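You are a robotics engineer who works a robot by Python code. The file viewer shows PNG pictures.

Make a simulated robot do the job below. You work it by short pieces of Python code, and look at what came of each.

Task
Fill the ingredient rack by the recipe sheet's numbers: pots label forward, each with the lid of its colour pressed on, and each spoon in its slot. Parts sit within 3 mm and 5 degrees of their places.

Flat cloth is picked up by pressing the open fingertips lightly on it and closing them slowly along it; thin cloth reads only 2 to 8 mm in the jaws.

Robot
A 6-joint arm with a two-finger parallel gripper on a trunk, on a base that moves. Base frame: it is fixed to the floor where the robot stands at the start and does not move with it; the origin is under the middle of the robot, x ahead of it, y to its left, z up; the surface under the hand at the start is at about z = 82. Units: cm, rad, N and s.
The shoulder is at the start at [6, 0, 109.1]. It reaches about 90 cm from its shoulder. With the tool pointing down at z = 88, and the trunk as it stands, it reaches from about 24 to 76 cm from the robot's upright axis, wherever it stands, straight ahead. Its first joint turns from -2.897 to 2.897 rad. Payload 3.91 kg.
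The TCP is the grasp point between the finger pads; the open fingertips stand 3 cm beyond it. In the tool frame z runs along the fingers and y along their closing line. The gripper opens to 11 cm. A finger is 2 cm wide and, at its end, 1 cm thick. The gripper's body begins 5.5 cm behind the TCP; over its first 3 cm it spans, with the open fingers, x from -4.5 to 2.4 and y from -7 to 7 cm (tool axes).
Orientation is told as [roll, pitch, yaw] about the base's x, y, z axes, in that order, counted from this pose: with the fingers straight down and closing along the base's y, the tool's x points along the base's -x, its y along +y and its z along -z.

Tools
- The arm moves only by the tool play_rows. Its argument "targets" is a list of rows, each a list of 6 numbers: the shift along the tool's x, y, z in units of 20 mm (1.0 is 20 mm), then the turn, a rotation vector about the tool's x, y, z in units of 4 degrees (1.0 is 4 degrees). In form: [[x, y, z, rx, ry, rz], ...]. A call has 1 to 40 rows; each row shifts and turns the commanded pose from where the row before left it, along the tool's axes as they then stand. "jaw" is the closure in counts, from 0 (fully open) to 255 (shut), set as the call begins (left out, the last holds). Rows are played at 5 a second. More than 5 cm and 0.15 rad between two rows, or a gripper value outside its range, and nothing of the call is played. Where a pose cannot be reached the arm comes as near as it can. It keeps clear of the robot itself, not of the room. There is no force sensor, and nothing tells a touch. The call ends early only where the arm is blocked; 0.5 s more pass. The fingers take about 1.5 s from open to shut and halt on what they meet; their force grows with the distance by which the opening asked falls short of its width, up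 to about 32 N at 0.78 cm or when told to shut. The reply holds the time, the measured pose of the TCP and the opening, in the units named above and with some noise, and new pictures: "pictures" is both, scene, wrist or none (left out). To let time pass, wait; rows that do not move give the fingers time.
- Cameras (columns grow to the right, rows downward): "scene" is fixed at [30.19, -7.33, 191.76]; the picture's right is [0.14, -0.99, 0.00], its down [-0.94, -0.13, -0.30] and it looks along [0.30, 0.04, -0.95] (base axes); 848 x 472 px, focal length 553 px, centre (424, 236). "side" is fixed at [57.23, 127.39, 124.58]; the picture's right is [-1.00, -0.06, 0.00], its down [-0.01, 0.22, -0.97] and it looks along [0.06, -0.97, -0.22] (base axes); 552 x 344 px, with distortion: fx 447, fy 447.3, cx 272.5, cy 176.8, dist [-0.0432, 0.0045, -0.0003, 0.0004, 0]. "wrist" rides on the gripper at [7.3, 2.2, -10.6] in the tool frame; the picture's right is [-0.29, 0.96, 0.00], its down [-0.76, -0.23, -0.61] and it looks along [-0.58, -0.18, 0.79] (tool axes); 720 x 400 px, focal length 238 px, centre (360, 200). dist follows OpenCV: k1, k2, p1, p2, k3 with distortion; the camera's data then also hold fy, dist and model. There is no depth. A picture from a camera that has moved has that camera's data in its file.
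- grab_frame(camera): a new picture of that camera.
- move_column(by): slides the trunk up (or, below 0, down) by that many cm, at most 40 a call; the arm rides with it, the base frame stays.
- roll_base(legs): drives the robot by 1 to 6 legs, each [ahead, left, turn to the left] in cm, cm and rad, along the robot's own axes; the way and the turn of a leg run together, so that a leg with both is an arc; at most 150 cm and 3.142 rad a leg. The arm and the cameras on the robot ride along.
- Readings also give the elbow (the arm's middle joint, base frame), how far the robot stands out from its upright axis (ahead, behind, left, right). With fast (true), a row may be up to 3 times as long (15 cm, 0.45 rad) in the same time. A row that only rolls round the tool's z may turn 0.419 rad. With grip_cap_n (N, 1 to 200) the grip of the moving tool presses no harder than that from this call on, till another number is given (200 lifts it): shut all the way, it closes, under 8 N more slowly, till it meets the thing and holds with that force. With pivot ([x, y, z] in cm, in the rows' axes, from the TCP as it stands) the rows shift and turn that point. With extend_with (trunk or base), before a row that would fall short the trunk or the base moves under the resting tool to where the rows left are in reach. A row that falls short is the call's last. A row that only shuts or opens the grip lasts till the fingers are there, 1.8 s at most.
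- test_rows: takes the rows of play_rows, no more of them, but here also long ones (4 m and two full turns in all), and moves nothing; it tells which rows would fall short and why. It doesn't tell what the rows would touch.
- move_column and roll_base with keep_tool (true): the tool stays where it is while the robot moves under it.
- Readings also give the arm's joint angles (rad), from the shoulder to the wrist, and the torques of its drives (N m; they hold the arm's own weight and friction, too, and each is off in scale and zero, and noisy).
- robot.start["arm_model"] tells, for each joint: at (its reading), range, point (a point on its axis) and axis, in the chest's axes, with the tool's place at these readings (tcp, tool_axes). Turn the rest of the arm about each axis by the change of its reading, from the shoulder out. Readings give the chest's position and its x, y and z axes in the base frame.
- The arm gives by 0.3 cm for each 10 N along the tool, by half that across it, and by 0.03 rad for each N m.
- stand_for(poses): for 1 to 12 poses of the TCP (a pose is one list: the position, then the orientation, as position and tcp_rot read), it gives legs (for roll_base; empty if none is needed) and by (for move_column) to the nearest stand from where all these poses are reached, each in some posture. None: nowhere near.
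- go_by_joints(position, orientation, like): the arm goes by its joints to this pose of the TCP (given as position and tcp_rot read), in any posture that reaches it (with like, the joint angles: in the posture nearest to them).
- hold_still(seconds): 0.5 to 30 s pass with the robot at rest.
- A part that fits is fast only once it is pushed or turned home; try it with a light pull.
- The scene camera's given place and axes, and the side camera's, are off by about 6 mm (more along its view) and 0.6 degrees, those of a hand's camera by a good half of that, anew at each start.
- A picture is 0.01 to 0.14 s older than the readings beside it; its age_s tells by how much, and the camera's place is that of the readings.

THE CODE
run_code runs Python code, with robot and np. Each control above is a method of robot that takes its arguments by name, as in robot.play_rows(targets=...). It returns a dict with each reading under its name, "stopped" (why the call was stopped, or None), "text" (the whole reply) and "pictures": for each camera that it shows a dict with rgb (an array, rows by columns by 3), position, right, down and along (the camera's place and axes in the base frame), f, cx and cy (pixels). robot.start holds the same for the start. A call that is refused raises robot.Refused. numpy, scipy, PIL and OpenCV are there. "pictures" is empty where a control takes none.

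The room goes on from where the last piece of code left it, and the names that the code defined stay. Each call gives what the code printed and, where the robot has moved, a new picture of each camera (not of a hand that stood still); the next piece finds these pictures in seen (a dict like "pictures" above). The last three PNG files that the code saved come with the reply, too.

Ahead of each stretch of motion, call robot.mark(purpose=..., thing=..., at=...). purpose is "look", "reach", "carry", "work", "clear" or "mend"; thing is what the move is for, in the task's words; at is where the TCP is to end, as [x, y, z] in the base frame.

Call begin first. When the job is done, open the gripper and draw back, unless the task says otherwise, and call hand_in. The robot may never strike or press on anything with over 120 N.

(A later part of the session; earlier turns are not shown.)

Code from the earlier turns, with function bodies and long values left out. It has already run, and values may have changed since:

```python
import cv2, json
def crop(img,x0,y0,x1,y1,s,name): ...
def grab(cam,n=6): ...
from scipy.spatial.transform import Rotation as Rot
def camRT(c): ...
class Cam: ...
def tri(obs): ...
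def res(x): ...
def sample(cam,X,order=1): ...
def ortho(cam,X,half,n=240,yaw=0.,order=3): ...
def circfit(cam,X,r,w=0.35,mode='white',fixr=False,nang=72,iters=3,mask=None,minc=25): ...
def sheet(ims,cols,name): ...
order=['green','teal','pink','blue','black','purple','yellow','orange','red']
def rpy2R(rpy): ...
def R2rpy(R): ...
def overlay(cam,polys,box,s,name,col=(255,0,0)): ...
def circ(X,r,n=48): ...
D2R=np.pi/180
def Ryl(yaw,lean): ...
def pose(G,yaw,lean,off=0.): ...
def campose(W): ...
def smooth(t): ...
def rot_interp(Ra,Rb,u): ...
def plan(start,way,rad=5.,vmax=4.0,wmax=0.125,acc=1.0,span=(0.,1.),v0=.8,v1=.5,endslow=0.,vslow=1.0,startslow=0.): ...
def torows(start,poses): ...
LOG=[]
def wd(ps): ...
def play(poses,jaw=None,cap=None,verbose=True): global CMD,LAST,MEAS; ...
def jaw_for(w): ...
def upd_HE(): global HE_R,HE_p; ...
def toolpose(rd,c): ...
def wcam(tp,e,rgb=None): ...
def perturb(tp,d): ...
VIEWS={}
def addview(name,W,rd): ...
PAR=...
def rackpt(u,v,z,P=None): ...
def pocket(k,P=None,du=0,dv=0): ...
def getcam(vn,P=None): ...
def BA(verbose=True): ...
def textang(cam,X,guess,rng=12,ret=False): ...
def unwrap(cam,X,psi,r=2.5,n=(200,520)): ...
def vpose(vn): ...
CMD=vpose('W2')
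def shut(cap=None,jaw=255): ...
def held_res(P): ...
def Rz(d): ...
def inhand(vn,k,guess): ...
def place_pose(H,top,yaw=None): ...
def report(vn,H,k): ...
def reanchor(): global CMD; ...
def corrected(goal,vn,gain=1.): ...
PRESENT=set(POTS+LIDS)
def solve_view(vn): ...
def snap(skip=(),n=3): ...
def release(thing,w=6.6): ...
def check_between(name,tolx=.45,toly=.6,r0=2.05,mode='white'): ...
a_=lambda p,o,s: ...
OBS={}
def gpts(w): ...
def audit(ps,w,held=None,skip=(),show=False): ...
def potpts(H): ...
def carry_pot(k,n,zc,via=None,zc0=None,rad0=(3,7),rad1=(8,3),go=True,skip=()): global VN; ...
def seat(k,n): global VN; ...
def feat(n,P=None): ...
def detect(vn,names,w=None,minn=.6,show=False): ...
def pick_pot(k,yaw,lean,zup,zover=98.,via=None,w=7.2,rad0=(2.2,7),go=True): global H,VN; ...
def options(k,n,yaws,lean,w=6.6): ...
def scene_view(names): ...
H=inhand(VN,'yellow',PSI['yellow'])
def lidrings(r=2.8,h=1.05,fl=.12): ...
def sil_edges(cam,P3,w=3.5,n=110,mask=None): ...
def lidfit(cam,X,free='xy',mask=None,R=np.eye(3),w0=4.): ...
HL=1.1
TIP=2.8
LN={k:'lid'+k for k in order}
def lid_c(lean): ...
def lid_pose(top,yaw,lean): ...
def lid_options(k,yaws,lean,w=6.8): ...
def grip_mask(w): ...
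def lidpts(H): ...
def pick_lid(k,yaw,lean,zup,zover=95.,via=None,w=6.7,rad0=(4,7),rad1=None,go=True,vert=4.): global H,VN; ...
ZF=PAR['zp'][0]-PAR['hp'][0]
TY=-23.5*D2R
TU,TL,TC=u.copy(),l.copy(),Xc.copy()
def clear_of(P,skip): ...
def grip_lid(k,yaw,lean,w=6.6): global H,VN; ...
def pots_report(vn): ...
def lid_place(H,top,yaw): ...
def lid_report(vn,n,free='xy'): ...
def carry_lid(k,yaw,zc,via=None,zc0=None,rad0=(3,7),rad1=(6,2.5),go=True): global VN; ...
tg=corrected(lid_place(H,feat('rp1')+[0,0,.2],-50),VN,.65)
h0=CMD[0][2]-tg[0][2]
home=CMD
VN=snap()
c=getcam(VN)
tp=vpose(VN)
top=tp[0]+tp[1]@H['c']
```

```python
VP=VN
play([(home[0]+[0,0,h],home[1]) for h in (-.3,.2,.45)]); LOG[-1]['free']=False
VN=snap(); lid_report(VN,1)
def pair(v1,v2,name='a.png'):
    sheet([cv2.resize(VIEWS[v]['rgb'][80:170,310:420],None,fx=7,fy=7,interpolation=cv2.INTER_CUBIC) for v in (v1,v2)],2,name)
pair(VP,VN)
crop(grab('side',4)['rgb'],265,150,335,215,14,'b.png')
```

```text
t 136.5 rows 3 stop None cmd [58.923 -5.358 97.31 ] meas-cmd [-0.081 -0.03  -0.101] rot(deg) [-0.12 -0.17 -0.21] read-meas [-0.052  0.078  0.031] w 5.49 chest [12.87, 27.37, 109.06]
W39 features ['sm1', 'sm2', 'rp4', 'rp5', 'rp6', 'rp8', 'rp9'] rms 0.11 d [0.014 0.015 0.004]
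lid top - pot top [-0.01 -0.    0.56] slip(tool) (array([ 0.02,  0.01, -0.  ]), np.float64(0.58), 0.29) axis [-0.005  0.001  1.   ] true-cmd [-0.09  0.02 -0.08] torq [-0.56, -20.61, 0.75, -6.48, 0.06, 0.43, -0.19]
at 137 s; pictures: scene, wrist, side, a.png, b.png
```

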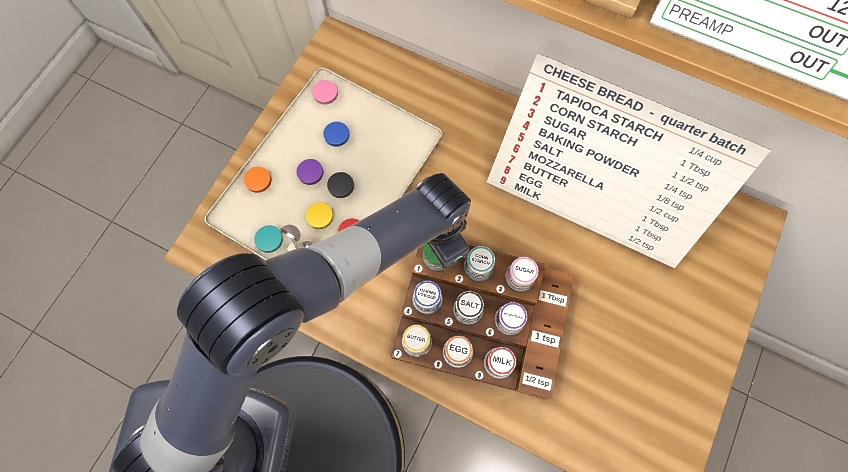

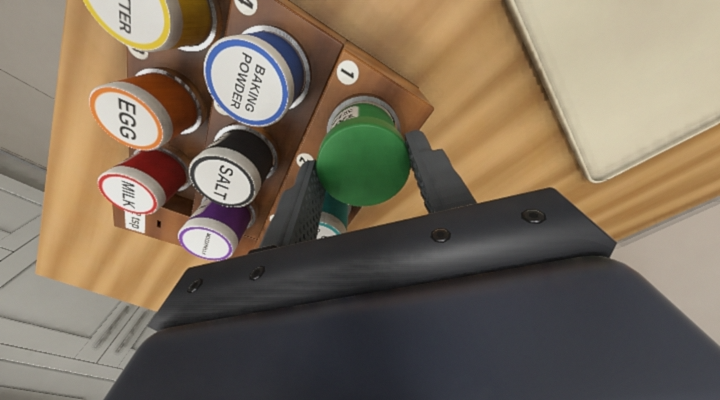

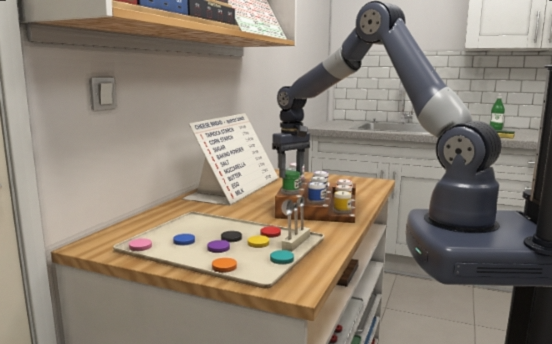

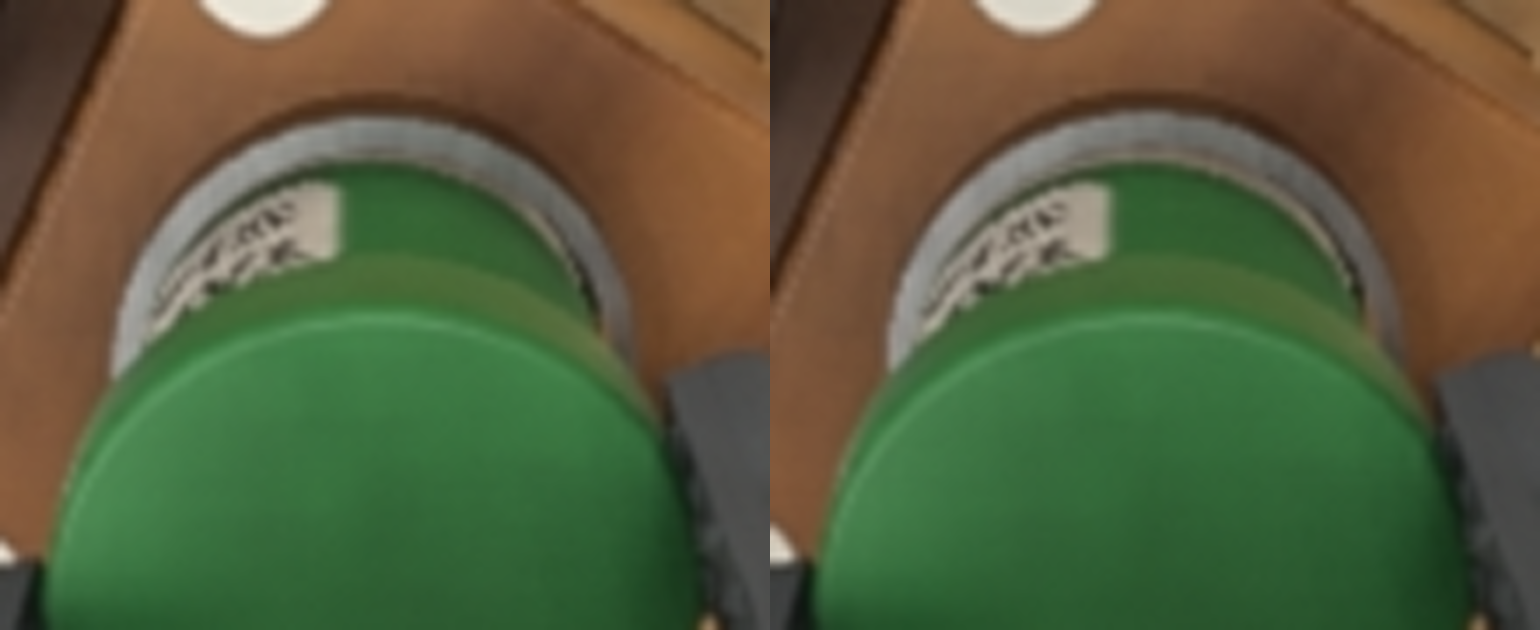

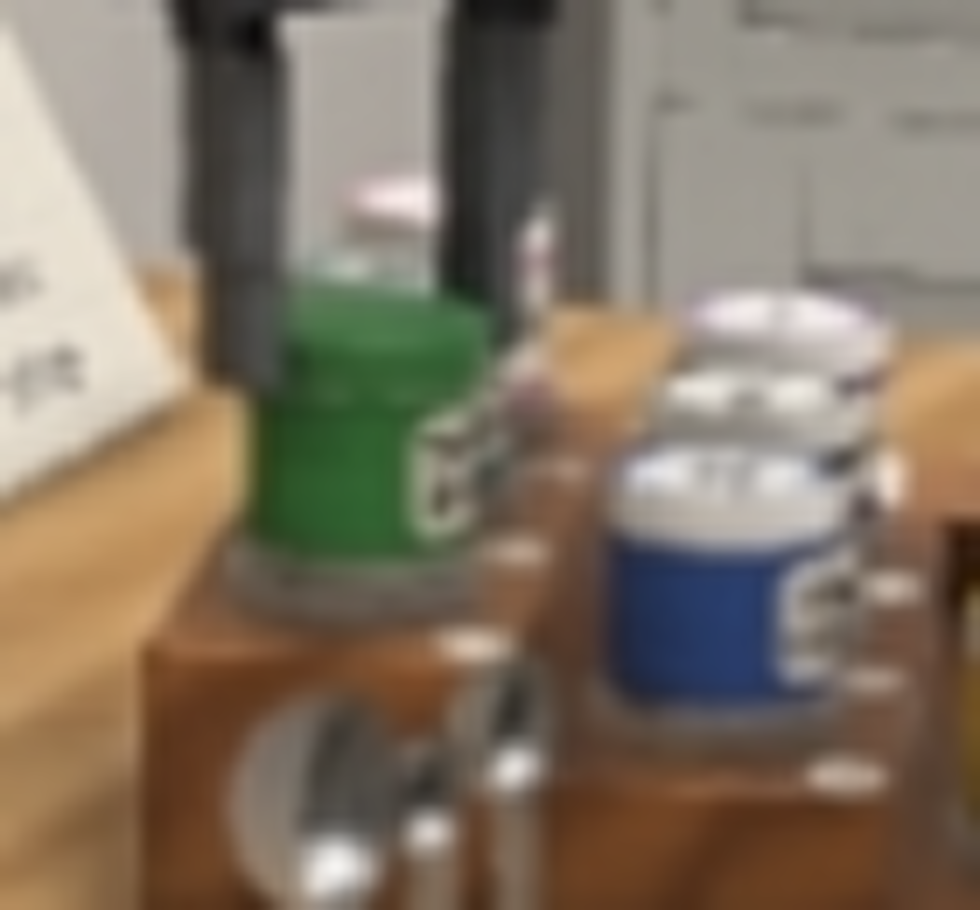

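```python
play([(home[0]+[0,0,h],home[1]) for h in (.15,-.05)]); LOG[-1]['free']=False
VN=snap(); lid_report(VN,1); OBS['rp1']=(*PAR['rp1'],2.8,feat('rp1')[2]+.25)
def tray(u,v,z): return np.array([*(TC+TU*u+TL*v)[:2],z])
def vortho(cam,X,ax,halfw,z0,z1,s=60):
    g=np.arange(-halfw,halfw,1/s); z=np.arange(z1,z0,-1/s)
    Pp=np.array([X[0],X[1],0])[None,None]-g[None,:,None]*ax+z[:,None,None]*np.array([0,0,1.])
    return np.clip(sample(cam,Pp,3),0,255).astype(np.uint8)
ims=[ortho(getcam(v),tray(-16.3,-9.15,84.73),7,840,TY)[240:600] for v in ('W30','W1','S0')]
for im in ims:
    for t in range(-7,8): cv2.line(im,(420+60*t,0),(420+60*t,12),(255,0,0),1)
    cv2.line(im,(0,180),(15,180),(255,0,0),1); cv2.line(im,(825,180),(839,180),(255,0,0),1)
sheet(ims,1,'a.png')
sheet([vortho(getcam(v),tray(-16.45,-9.15,0),TL,7,83,97,55) for v in ('W30','D0')],2,'b.png')
```

```text
t 137.5 rows 2 stop None cmd [58.923 -5.358 96.81 ] meas-cmd [-0.064  0.089  0.176] rot(deg) [-0.28 -0.09 -0.2 ] read-meas [ 0.071 -0.041 -0.176] w 5.49 chest [12.84, 27.38, 109.08]
W40 features ['sm1', 'sm2', 'rp4', 'rp5', 'rp6', 'rp8', 'rp9'] rms 0.15 d [-0.019 -0.01   0.002]
lid top - pot top [0.04 0.03 0.23] slip(tool) (array([ 0.02,  0.01, -0.  ]), np.float64(0.53), 0.28) axis [-0.003  0.003  1.   ] true-cmd [-0.05  0.06  0.09] torq [-0.95, -18.48, 0.77, -5.18, 0.34, 0.45, -0.18]
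at 138 s; pictures: scene, wrist, side, a.png, b.png
```

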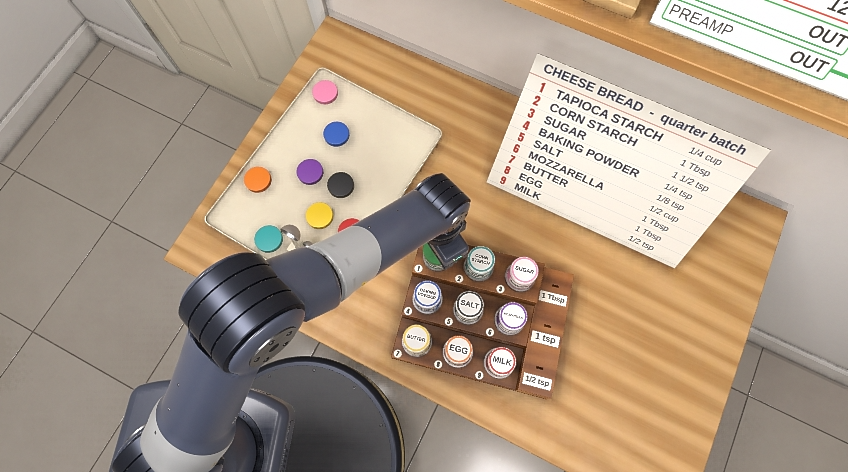

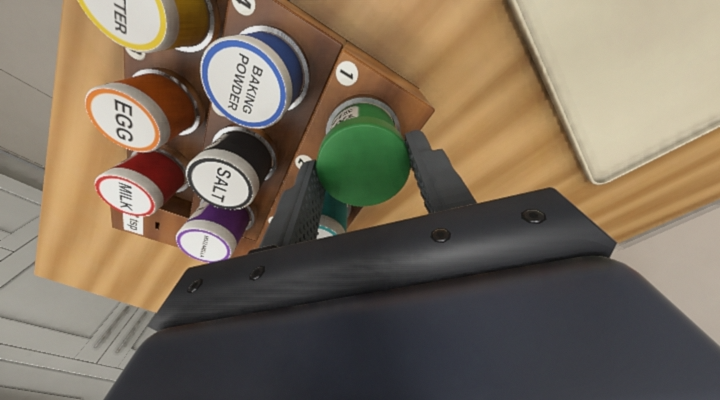

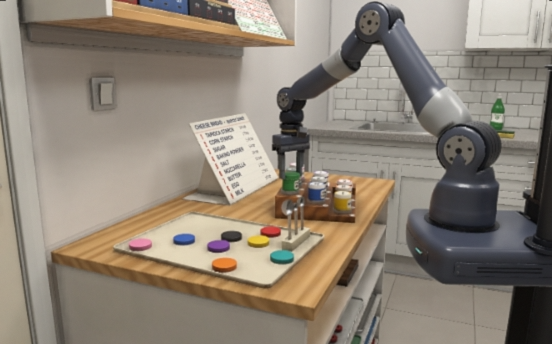

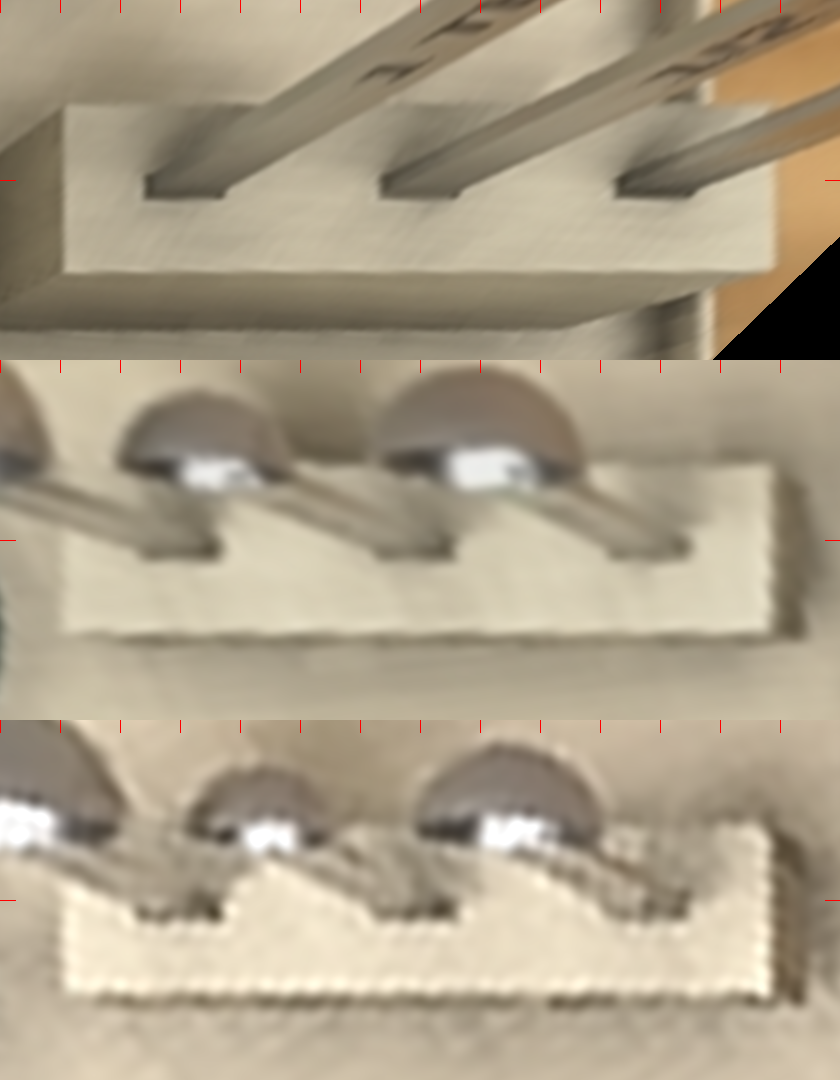

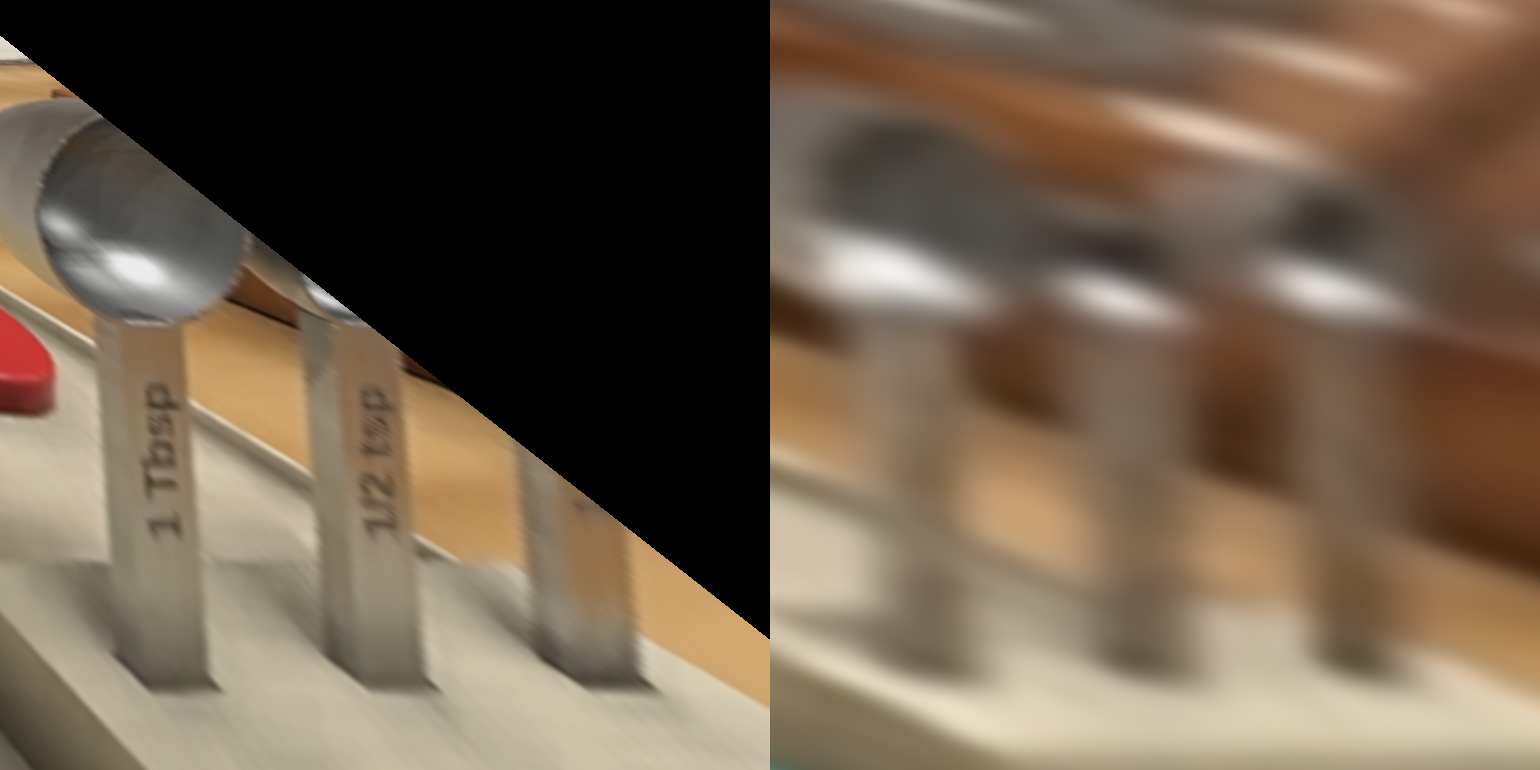

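```python
for n in ('spT','sph','spt'): OBS.pop(n,None)
SP={'T':dict(p=tray(-16.4,-5.22,84.66),r=1.95,yaw=-23.5),'h':dict(p=tray(-16.4,-9.13,84.66),r=1.1,yaw=-23.5),'t':dict(p=tray(-16.4,-13.04,84.66),r=1.36,yaw=-23.5)}
_clear1=clear_of
def clear_of(P,skip):
    out=[_clear1(P,skip)]
    for nm,s in SP.items():
        if 'sp'+nm in skip: continue
        Q=(P-s['p'])@Rz(s['yaw']); Q[:,0]-=.04*Q[:,2]; B=Q-[-.15,0,6.5+s['r']]; rad=np.hypot(B[:,1],B[:,2])
        d1=np.where(B[:,0]>0,np.linalg.norm(B,axis=1)-s['r'],np.hypot(B[:,0],np.clip(rad-s['r'],0,None)))
        d=np.stack([np.abs(Q[:,0])-.15,np.abs(Q[:,1])-.6,Q[:,2]-6.6],1); d2=np.linalg.norm(np.clip(d,0,None),axis=1)+np.minimum(d.max(1),0)
        out.append((min(d1.min(),d2.min()),'sp'+nm))
    return min(out)
def gpts(w):
    P=[]
    for s in (1,-1):
        for x in (-1,0,1):
            for z in (2.85,2,1.3,.7): P+=[[x*.97,s*w/2,z],[x*.97,s*(w/2+1),z-.1]]
            for z in (.5,-.5,-1.5,-2.5,-3.5,-4.5): P+=[[x*1.15,s*w/2,z],[x*1.15,s*(w/2+1.9),z]]
    for x in np.linspace(-4.5,2.4,7):
        for y in np.linspace(-7,7,13):
            P.append([x,y,-5.5])
            if abs(y)>6.9 or x<-4.4 or x>2.3: P+=[[x,y,z] for z in (-6.7,-8,-9.3,-10.5)]
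    for x in (7,8.7,10.5):
        for y in (.8,2.5,4.2): P+=[[x,y,-10.6],[x,y,-13]]
    for x in (3,5): P.append([x,1.3,-12.5])
    return np.array(P)
def search(k,leans,yaws,w=6.5):
    n=order.index(k)+1; res=[]; P0=gpts(w); gone=['lid'+q for q in order[:n]]
    for ln in leans:
        for y in yaws:
            g=lid_pose(feat(LN[k]),y,ln); Ps=np.concatenate([P0@g[1].T+g[0]+[0,0,h] for h in (0,1.5,3,5,7)])
            a=clear_of(Ps,gone+['spT','sph','spt']); b=min(clear_of(Ps,gone+['rimR','rimL','rimF','rimB','holder','rack']+list(OBS)),(9,''))
            res.append((round(min(a[0]*2.5,b[0]),2),ln,y,round(a[0],2),a[1],round(b[0],2),b[1],round(wd(g),1)))
    for x in sorted(res,reverse=True)[:7]: print(k,[float(v) if isinstance(v,np.floating) else v for v in x])
search('teal',[-25,-15,0,15,25,30],range(-70,31,5))
```

```text
Traceback (most recent call last):
  File "code57", line 33, in search
    a=clear_of(Ps,gone+['spT','sph','spt']); b=min(clear_of(Ps,gone+['rimR','rimL','rimF','rimB','holder','rack']+list(OBS)),(9,''))
                                                   ~~~~~~~~^^^^^^^^^^^^^^^^^^^^^^^^^^^^^^^^^^^^^^^^^^^^^^^^^^^^^^^^^^^^^^^^^
  File "code57", line 6, in clear_of
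    out=[_clear1(P,skip)]
         ~~~~~~~^^^^^^^^
  File "code50", line 5, in clear_of
    b=_clear0(P,skip); U=(P-TC)@TU; V=(P-TC)@TL; out=[b]
  File "code26", line 30, in clear_of
    n=min(best,key=best.get); return best[n],n
ValueError: min() iterable argument is empty
at 138 s; pictures: none, as the robot has not moved
```

```python
def search(k,leans,yaws,w=6.5,top=7):
    n=order.index(k)+1; res=[]; P0=gpts(w); gone=['lid'+q for q in order[:n]]
    for ln in leans:
        for y in yaws:
            g=lid_pose(feat(LN[k]),y,ln); Ps=np.concatenate([P0@g[1].T+g[0]+[0,0,h] for h in (0,1.5,3,5,7)])
            a=clear_of(Ps,gone+['spT','sph','spt']); b=clear_of(Ps,['rimR','rimL','rimF','rimB','holder']+list(OBS))
            res.append((round(min(a[0]*2.5,b[0]),2),ln,y,round(a[0],2),a[1],round(b[0],2),b[1],round(wd(g),1)))
    for x in sorted(res,reverse=True)[:top]: print(k,[float(v) if isinstance(v,np.floating) else v for v in x])
search('teal',[-25,-15,0,15,25,30],range(-70,31,5),top=10)
search('yellow',[-15,-8,0],range(-80,50,10),top=5)
search('red',[-15,-8,0],range(-90,50,10),top=5)
```

```text
teal [2.22, 25, -50, 0.89, 'rimF', 2.75, 'spT', 36.7]
teal [2.13, 30, -50, 0.85, 'rimF', 2.8, 'spT', 36.2]
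teal [1.69, 30, -30, 0.68, 'holder', 1.75, 'spT', 33.0]
teal [1.68, 25, -45, 0.67, 'holder', 2.34, 'spT', 36.0]
teal [1.65, 30, -45, 0.66, 'holder', 2.49, 'spT', 35.3]
teal [1.57, 30, -35, 0.63, 'holder', 1.99, 'spT', 33.7]
teal [1.56, 30, -55, 0.63, 'rimF', 3.13, 'spT', 37.1]
teal [1.54, 25, -35, 0.63, 'holder', 1.54, 'spT', 34.7]
teal [1.53, 25, -40, 0.61, 'holder', 1.93, 'spT', 35.3]
teal [1.52, 30, -40, 0.61, 'holder', 2.23, 'spT', 34.5]
yellow [3.17, -15, 20, 1.32, 'lidred', 3.17, 'spT', 53.3]
yellow [3.07, -15, 30, 1.97, 'lidred', 3.07, 'spT', 52.8]
yellow [2.63, -15, -60, 1.51, 'lidred', 2.63, 'sph', 52.0]
yellow [2.59, -15, -50, 1.04, 'lidred', 3.72, 'sph', 52.6]
yellow [2.54, -8, -50, 1.02, 'lidred', 2.8, 'sph', 50.5]
red [2.16, -15, -80, 1.26, 'rimR', 2.16, 'spt', 50.2]
red [1.96, -15, -70, 0.78, 'rimR', 3.36, 'spt', 51.0]
red [1.92, -8, -70, 0.77, 'rimR', 2.41, 'spt', 49.2]
red [1.9, -15, 30, 0.89, 'rimR', 1.9, 'sph', 51.3]
red [1.38, 0, -70, 0.74, 'rimR', 1.38, 'spt', 47.2]
at 138 s; pictures: none, as the robot has not moved
```

```python
def pick_lid(k,yaw,lean,zup,zover=95.,via=None,w=6.5,rad0=(3,7),rad1=None,go=True,vert=4.):
    g=lid_pose(feat(LN[k]),yaw,lean)
    way=[[*CMD[0][:2],zup]]+(via or [])+[[*g[0][:2],zover],g]
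    ps=plan(CMD,way,rad=[rad0]+[7]*len(via or [])+[(rad1 or 9,zover-g[0][2]-vert)],span=('cm',3,vert+1),endslow=3.5,vslow=1.3)
    m=audit(ps,w,show=not go)
    if not go: return m
    assert m>-0.05
    robot.mark(purpose="reach",thing=k+" lid",at=g[0].round(1).tolist())
    play(ps,jaw=jaw_for(w) if abs(w-LAST['gripper_width'])>.3 else None); reanchor(); grip_lid(k,yaw,lean,w)
def next_lid(prev,k,*a,**kw):
    m=pick_lid(k,*a,go=False,**kw)
    if m>-.05: release(prev+" lid",6.5); pick_lid(k,*a,**kw)
def rise(v1,v2,n):
    c1,c2=getcam(v1),getcam(v2); X=feat('rp%d'%n); t1=vpose(v1); top=t1[0]+t1[1]@H['c']
    a0=np.arctan2(*(c1.p-X)[1::-1]); a=a0+np.linspace(-1.0,1.0,90); z=pocket(n)[2]+np.linspace(1.0,4.7,70)
    Pp=np.stack(np.broadcast_arrays(X[0]+2.5*np.cos(a)[None],X[1]+2.5*np.sin(a)[None],z[:,None]),-1).reshape(-1,3); uv=c1.proj(Pp)
    m=np.zeros((400,720),np.uint8); cv2.fillConvexPoly(m,cv2.convexHull(c1.proj(lidrings()+top).round().astype(np.int32)),1); m=cv2.dilate(m,np.ones((5,5),np.uint8))
    ok=m[uv[:,1].astype(int),uv[:,0].astype(int)]==0; Pp=Pp[ok]; I1=sample(c1,Pp)
    t2=vpose(v2); Q=(Pp-t1[0])@t1[1]@t2[1].T+t2[0]; dz=(Q-Pp)[:,2].mean(); out=[]
    for fr in np.linspace(-.5,1.5,21):
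        I2=sample(c2,Q-[0,0,(1-fr)*dz]); I2=I2*I1.mean()/I2.mean(); out.append(((I1-I2)**2).mean())
    fr=np.linspace(-.5,1.5,21)[int(np.argmin(out))]; print('hand rose',round(dz,2),'pot followed by fraction',round(fr,2),'misfit stay/follow',round(out[5]),round(out[15])); return fr
rise('W38','W39',1)
next_lid('green','teal',-50,22,102.,zover=101,via=[[61,14,102]],vert=9,rad1=8)
```

```text
hand rose 0.37 pot followed by fraction 1.0 misfit stay/follow 455 30
0 [58.9 -5.4 97.8] 0.4 rp1 need 0.0
1 [58.9 -5.2 99.7] 0.55 rp1 need 0.07
2 [ 59.2  -3.1 101.4] 2.25 rp1 need 1.27
3 [ 59.5   0.5 102. ] 3.68 rp1 need 2.17
4 [ 60.    4.3 102. ] 4.32 rp1 need 2.3
5 [ 60.4   8.1 102. ] 6.09 rp1 need 2.3
6 [ 60.6  11.9 101.9] 7.24 spt need 2.3
7 [ 60.7  15.7 101.8] 5.55 spt need 2.3
8 [ 60.5  19.5 101.7] 5.0 spT need 2.29
9 [ 60.2  23.3 101.4] 3.61 spT need 2.29
10 [ 59.9  27.  100.4] 3.05 spT need 2.21
11 [59.7 29.7 97.8] 2.39 spT need 1.61
12 [59.6 30.4 94.7] 2.27 spT need 0.96
13 [59.6 30.4 92. ] 2.49 spT need 0.58
14 [59.6 30.4 90. ] 3.02 spT need 0.35
15 [59.6 30.4 88.6] 1.95 holder need 0.21
16 [59.6 30.4 87.4] 1.01 lidteal need 0.12
17 [59.6 30.4 86.2] 0.47 lidteal need 0.07
18 [59.6 30.4 85.6] 0.46 lidteal need 0.04
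audit 19 rows, worst margin (np.float64(0.390552703170276), 'lidteal', 17, np.float64(0.47))
t 138.1 rows 1 stop None cmd [58.923 -5.358 96.81 ] meas-cmd [-0.036  0.132  0.048] rot(deg) [ 0.24 -0.03 -0.29] read-meas [-0.017 -0.024 -0.067] w 6.49 chest [12.85, 27.38, 109.07]
audit 19 rows, worst margin (np.float64(0.390552703170276), 'lidteal', 17, np.float64(0.47))
t 142.2 rows 19 stop None cmd [59.607 30.367 85.552] meas-cmd [-0.037  0.162 -0.056] rot(deg) [ 0.25  0.09 -0.19] read-meas [0.03  0.001 0.104] w 6.5 chest [12.88, 27.4, 108.97]
before closing [-0.187 -0.117  0.067] 0.83
t 143.3 rows 1 stop None cmd [59.608 30.375 85.555] meas-cmd [ 0.004  0.194 -0.013] rot(deg) [ 0.07 -0.01 -0.07] read-meas [-0.042 -0.028  0.057] w 5.5 chest [12.88, 27.41, 108.97]
W41 features ['sm7', 'lidorange'] rms 0.22 d [-0.038  0.008 -0.029]
lid in hand [-0.081  0.01   2.227] nominal [0.122 0.    2.156] 0.69 0.34
at 143 s; pictures: scene, wrist, side
```

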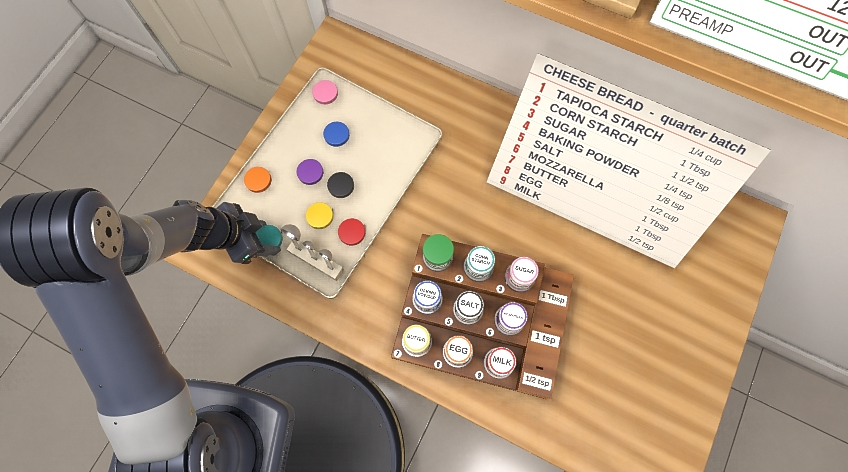

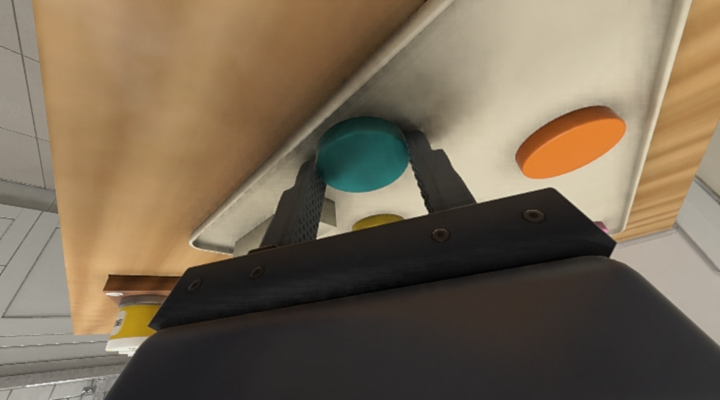

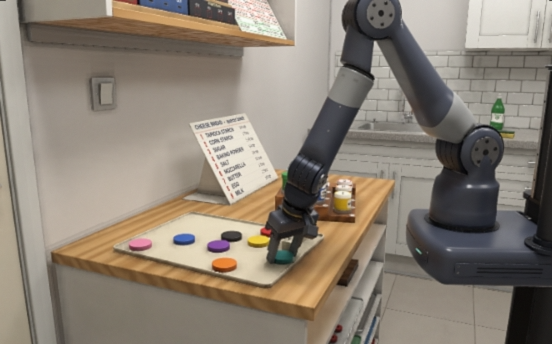

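```python
def lid_tilt(vn,top,R0_):
    c=getcam(vn); tp=vpose(vn); res=[]
    for a in np.arange(-6,6.1,1.5):
        R=Rot.from_rotvec(tp[1][:,1]*a*D2R).as_matrix()@R0_; o=lidfit(c,top,'xyz',mask=grip_mask(5.5),R=R,w0=3.)
        if o: res.append((float(a),float(o['n']),o['rms'],(tp[1].T@(o['X']-tp[0])).round(2).tolist()))
    for x in res: print(x)
tp=vpose(VN); top=tp[0]+tp[1]@H['c']; print(top,feat('lidteal')); lid_tilt(VN,top,tp[1]@H['R'])
overlay(getcam(VN),[circ(top,2.7),circ(top-[0,0,HL],2.8)],(290,90,440,220),8,'a.png')
carry_lid('teal',-50,99,zc0=99.5,rad0=(4,5),rad1=(6,2),go=False)
```

```text
[60.144 29.872 83.507] [60.053 29.836 83.507]
(-6.0, 0.48, 0.4, [-0.32, -0.07, 2.86])
(-4.5, 0.51, 0.33, [-0.25, -0.07, 2.67])
(-3.0, 0.59, 0.3, [-0.18, -0.03, 2.47])
(-1.5, 0.7, 0.23, [-0.1, -0.01, 2.28])
(0.0, 0.69, 0.16, [-0.05, 0.02, 2.12])
(1.5, 0.65, 0.28, [0.02, 0.07, 1.94])
(3.0, 0.54, 0.36, [0.11, 0.13, 1.72])
(4.5, 0.47, 0.37, [0.24, 0.24, 1.41])
(6.0, 0.41, 0.37, [0.37, 0.36, 1.1])
0 [59.6 30.4 86.6] 0.96 rimF need 0.0
1 [59.6 30.4 88.5] 1.1 rimF need 0.0
2 [59.6 30.4 91.3] 2.53 holder need 0.0
3 [59.6 30.4 95. ] 2.43 spT need 0.0
4 [59.6 30.2 98.8] 2.46 spT need 0.09
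5 [ 59.5  27.5 101.3] 2.9 spT need 1.61
6 [ 59.3  23.7 101.5] 3.17 spT need 2.29
7 [ 59.1  19.9 101.4] 3.24 spT need 2.3
8 [ 58.9  16.1 101.4] 3.47 spT need 2.3
9 [ 58.7  12.2 101.3] 4.48 spt need 2.3
10 [ 58.5   8.4 101.3] 5.16 spt need 2.3
11 [ 58.3   4.6 101.2] 4.83 rp1 need 2.3
12 [ 58.1   0.8 101.2] 3.01 rp1 need 2.3
13 [ 58.   -3.  101.1] 2.96 rp1 need 2.28
14 [ 57.8  -6.3 101.1] 2.92 rp1 need 1.97
15 [ 57.7  -8.9 101. ] 2.8 rp1 need 1.58
16 [ 57.6 -10.9 100.6] 2.52 rp1 need 1.18
17 [ 57.5 -12.1 100. ] 2.11 rp2 need 0.73
18 [ 57.5 -12.6  99.2] 1.34 rp2 need 0.44
19 [ 57.5 -12.6  98.6] 0.72 rp2 need 0.26
audit 20 rows, worst margin (np.float64(0.45327194206460564), 'rp2', 19, np.float64(0.72))
at 143 s; pictures: a.png
```

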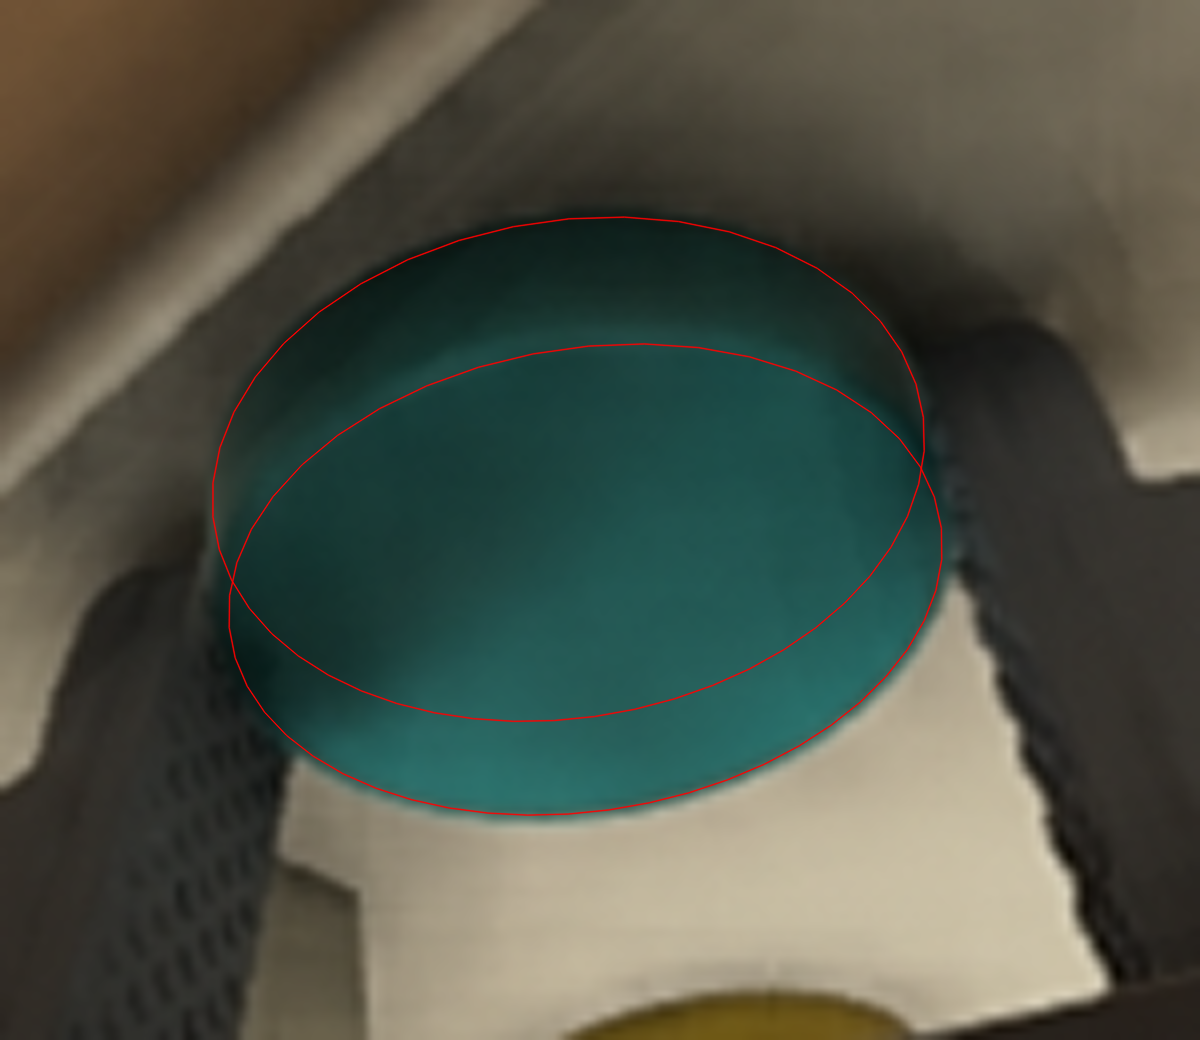

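```python
H['c']=np.array([-.065,.01,2.175])
def grip_lid(k,yaw,lean,w=6.6):
    global H,VN
    W=LAST['pictures']['wrist']; tp=toolpose(LAST,W); o=lidfit(wcam(tp,PAR['EW'],W['rgb']),feat(LN[k]),mask=grip_mask(w))
    d=tp[1].T@(o['X']-tp[0])-lid_c(lean); print('before closing',d,o['n']); assert abs(d[0])<.33 and abs(d[1])<.4 and abs(d[2])<.25 and o['n']>.3
    shut(); LOG[-1]['free']=False; assert LAST['gripper_width']>5.2
    PRESENT.discard(LN[k]); OBS.pop('lid'+k); VN=snap(); tp=vpose(VN); o=lidfit(getcam(VN),feat(LN[k]),mask=grip_mask(5.5)); o2=lidfit(getcam(VN),o['X'],'xyz',mask=grip_mask(5.5),w0=3.)
    X=(o['X']+o2['X'])/2 if np.linalg.norm(o['X']-o2['X'])<.2 else o['X']
    H=dict(c=tp[1].T@(X-tp[0]),R=tp[1].T@Rz(yaw),yaw=yaw,lean=lean); print('lid in hand',H['c'],'nominal',lid_c(lean),o['n'],o['rms'],o2['X']-o['X'],o2['rms'])
def press_lid(k,depth=.9):
    global VN,home,VP,VQ
    n=order.index(k)+1; top,o=lid_report(VN,n)
    assert o is not None and np.linalg.norm(o['X']-top)<.12 and np.linalg.norm((top-feat('rp%d'%n))[:2])<.4
    home=corrected(lid_place(H,feat('rp%d'%n)+[0,0,.2],H['pyaw']),VN,.65); h0=CMD[0][2]-home[0][2]
    robot.mark(purpose="work",thing=k+" lid",at=home[0].round(1).tolist())
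    play([(home[0]+[0,0,h],home[1]) for h in (.8*h0,.58*h0,.3*h0,0,-.45,-depth,-depth)]); LOG[-1]['free']=False
    VP=VN=snap(); top,o=lid_report(VN,n)
    assert (top-feat('rp%d'%n))[2]<.36 and np.linalg.norm(o['X']-top)<.15,'not home'
    play([(home[0]+[0,0,h],home[1]) for h in (-.3,.2,.48)]); LOG[-1]['free']=False
    VQ=VN=snap(); lid_report(VN,n); fr=rise(VP,VQ,n); pair(VP,VQ)
    assert fr>.65,'pot did not follow'
    play([(home[0]+[0,0,h],home[1]) for h in (.15,-.05)]); LOG[-1]['free']=False
    VN=snap(); lid_report(VN,n); OBS['rp%d'%n]=(*PAR['rp%d'%n],2.8,feat('rp%d'%n)[2]+.25)
carry_lid('teal',-50,99,zc0=99.5,rad0=(4,5),rad1=(6,2))
press_lid('teal')
search('pink',[24,27],range(-70,40,10),w=6.4,top=8)
```

```text
audit 20 rows, worst margin (np.float64(0.45342596103915006), 'rp2', 19, np.float64(0.72))
t 147.7 rows 20 stop None cmd [ 57.509 -12.662  98.542] meas-cmd [-0.045 -0.046 -0.198] rot(deg) [ 0.11  0.08 -0.17] read-meas [-0.074  0.019  0.045] w 5.5 chest [12.78, 27.41, 109.01]
W42 features ['sm2', 'sm3', 'rp5', 'rp6', 'rp9'] rms 0.1 d [0.076 0.022 0.073]
lid top - pot top [-0.01 -0.01  1.65] slip(tool) (array([-0.01, -0.  ,  0.  ]), np.float64(0.7), 0.23) axis [ 0.001 -0.     1.   ] true-cmd [-0.   -0.01 -0.09] torq [-1.42, -19.74, 0.84, -6.72, 0.09, -0.45, -0.12]
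lid top - pot top [-0.01 -0.01  1.65] slip(tool) (array([-0.01, -0.  ,  0.  ]), np.float64(0.7), 0.23) axis [ 0.001 -0.     1.   ] true-cmd [-0.   -0.01 -0.09] torq [-1.42, -19.74, 0.84, -6.72, 0.09, -0.45, -0.12]
t 149.2 rows 7 stop None cmd [ 57.509 -12.654  96.153] meas-cmd [-0.074  0.029  0.882] rot(deg) [-0.62 -0.49 -0.06] read-meas [ 0.145 -0.044  0.055] w 5.51 chest [12.84, 27.43, 109.09]
W43 features ['sm2', 'sm3', 'rp5', 'rp6', 'rp9'] rms 0.1 d [ 0.     0.027 -0.048]
lid top - pot top [0.02 0.02 0.23] slip(tool) (array([ 0.01, -0.01, -0.  ]), np.float64(0.49), 0.28) axis [-0.009  0.012  1.   ] true-cmd [-0.    0.03  0.86] torq [-0.78, -8.68, 0.68, -1.08, 0.41, 1.15, -0.14]
t 150.1 rows 3 stop None cmd [ 57.509 -12.654  97.533] meas-cmd [-0.04   0.083  0.03 ] rot(deg) [-0.2  -0.15 -0.14] read-meas [ 0.111 -0.029 -0.052] w 5.51 chest [12.91, 27.33, 109.17]
W44 features ['sm2', 'sm3', 'rp5', 'rp6', 'rp9'] rms 0.1 d [-0.026 -0.032 -0.047]
lid top - pot top [-0.    0.04  0.7 ] slip(tool) (array([ 0.  , -0.02, -0.  ]), np.float64(0.55), 0.32) axis [-0.003  0.003  1.   ] true-cmd [-0.01  0.04 -0.04] torq [-1.96, -19.65, 0.87, -6.49, 0.3, -0.29, -0.1]
hand rose 0.49 pot followed by fraction 1.0 misfit stay/follow 994 40
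t 150.8 rows 2 stop None cmd [ 57.509 -12.654  97.003] meas-cmd [-0.13  -0.067 -0.025] rot(deg) [-0.34 -0.29 -0.18] read-meas [0.041 0.172 0.162] w 5.51 chest [12.9, 27.34, 109.19]
W45 features ['sm2', 'sm3', 'rp5', 'rp6', 'rp9'] rms 0.11 d [ 0.08   0.024 -0.014]
lid top - pot top [-0.02  0.04  0.26] slip(tool) (array([ 0.01, -0.02, -0.  ]), np.float64(0.58), 0.3) axis [-0.005  0.006  1.   ] true-cmd [-0.03  0.04  0.04] torq [-1.07, -18.7, 0.75, -5.69, 0.37, 0.02, -0.16]
pink [2.13, 27, -70, 0.85, 'rimL', 26.81, 'spT', 73.9]
pink [2.1, 24, -70, 0.84, 'rimL', 26.87, 'spT', 74.1]
pink [1.64, 27, 30, 0.65, 'rimB', 19.27, 'spT', 68.7]
pink [1.62, 24, 30, 0.65, 'rimB', 19.66, 'spT', 69.5]
pink [1.2, 27, -60, 0.48, 'rimL', 25.75, 'spT', 72.2]
pink [1.18, 27, 20, 0.47, 'rimL', 18.62, 'spT', 67.8]
pink [1.18, 24, -60, 0.47, 'rimL', 25.93, 'spT', 72.6]
pink [1.15, 24, 20, 0.46, 'rimL', 19.08, 'spT', 68.7]
at 151 s; pictures: scene, wrist, side, a.png
```

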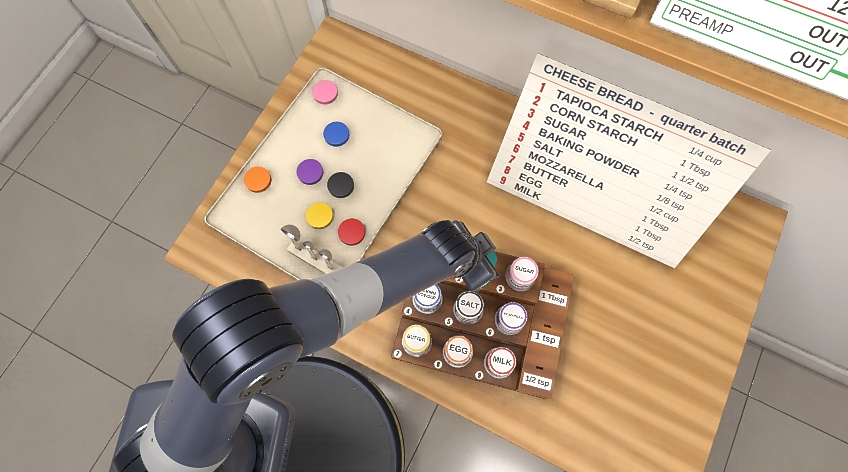

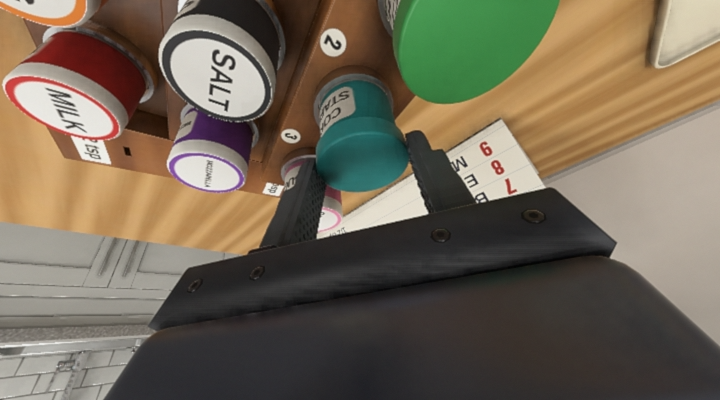

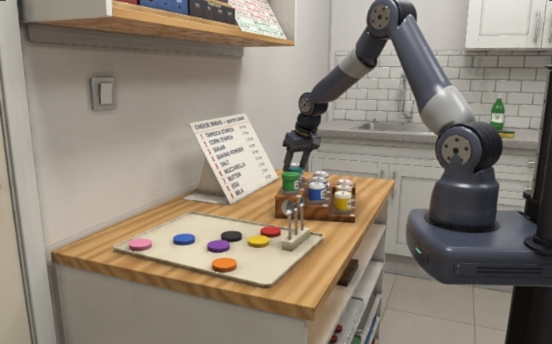

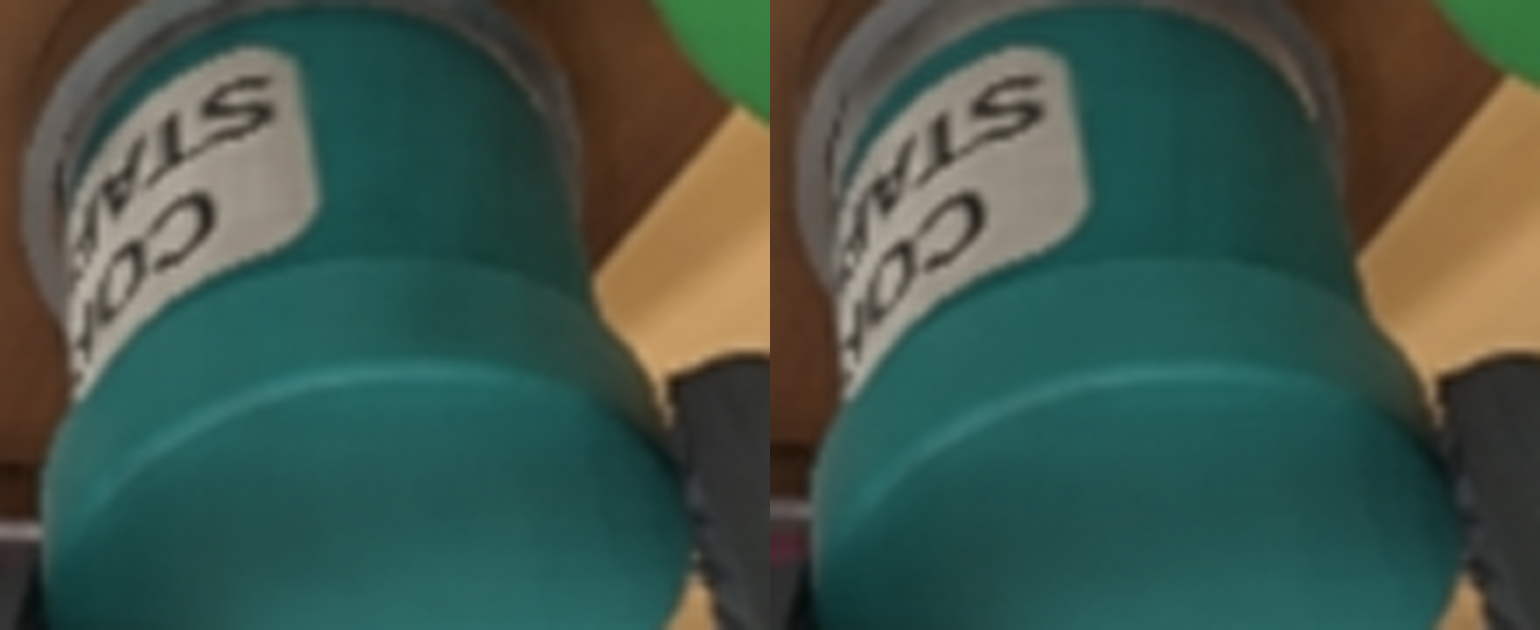

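```python
g=lid_pose(feat('lidpink'),22,28); print(wd(g))
ims=[]
for v in ('W20','W11','W2'):
    c=getcam(v); X=feat('lidpink'); im=ortho(c,[X[0],X[1],ZF+.88],6.5,520,TY)
    for s in (1,-1):
        Q=np.array([[x,s*y,TIP-dz] for x,y,dz in [(-.97,3.2,0),(.97,3.2,1),(.97,4.2,1),(-.97,4.2,0)]])@g[1].T+g[0]-X
        cv2.polylines(im,[np.stack([260-40*Q@TL,260-40*Q@TU],1).astype(np.int32)],True,(255,0,0),1)
    ims.append(im)
sheet(ims,3,'a.png')
search('pink',[28],range(10,36,4),w=6.4,top=8)
pick_lid('pink',22,28,102.,zover=94,w=6.5,go=False)
```

```text
67.62509395271425
pink [1.74, 28, 26, 0.7, 'rimL', 18.78, 'spT', 68.0]
pink [1.65, 28, 30, 0.66, 'rimB', 19.15, 'spT', 68.4]
pink [1.43, 28, 34, 0.57, 'rimB', 19.65, 'spT', 68.9]
pink [1.37, 28, 22, 0.55, 'rimL', 18.54, 'spT', 67.6]
pink [1.05, 28, 18, 0.42, 'rimL', 18.46, 'spT', 67.3]
pink [0.78, 28, 14, 0.31, 'rimL', 18.52, 'spT', 67.1]
pink [0.59, 28, 10, 0.24, 'rimL', 18.73, 'spT', 66.9]
0 [ 57.5 -12.7  98.1] 0.45 rp2 need 0.0
1 [ 57.7 -12.5 100. ] 0.68 rp2 need 0.17
2 [ 59.6 -10.6 101.2] 2.27 rp2 need 1.6
3 [ 62.3  -7.9 101. ] 2.97 rp2 need 2.31
4 [ 65.1  -5.1 100.4] 2.98 rp2 need 2.35
5 [67.9 -2.4 99.8] 3.21 rp1 need 2.35
6 [70.7  0.4 99.2] 5.01 rp1 need 2.35
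7 [73.5  3.2 98.6] 7.55 rp1 need 2.35
8 [76.2  5.9 98. ] 9 None need 2.35
9 [79.   8.7 97.4] 9 None need 2.35
10 [81.8 11.4 96.8] 9 None need 2.35
11 [84.6 14.2 96.2] 9 None need 2.35
12 [87.4 17.  95.6] 9 None need 2.35
13 [90.1 19.7 94.9] 8.7 lidblue need 2.34
14 [92.5 22.1 93.8] 7.41 lidpink need 2.02
15 [94.2 23.7 92.2] 5.7 lidpink need 1.39
16 [94.8 24.4 90.2] 3.79 lidpink need 0.83
17 [94.9 24.4 88.7] 2.31 lidpink need 0.5
18 [94.9 24.4 87.5] 1.09 lidpink need 0.3
19 [94.9 24.4 86.2] 0.48 lidpink need 0.18
20 [94.9 24.4 85.5] 0.48 lidpink need 0.11
audit 21 rows, worst margin (np.float64(0.2959171072835577), 'lidpink', 19, np.float64(0.48))
at 151 s; pictures: a.png
```

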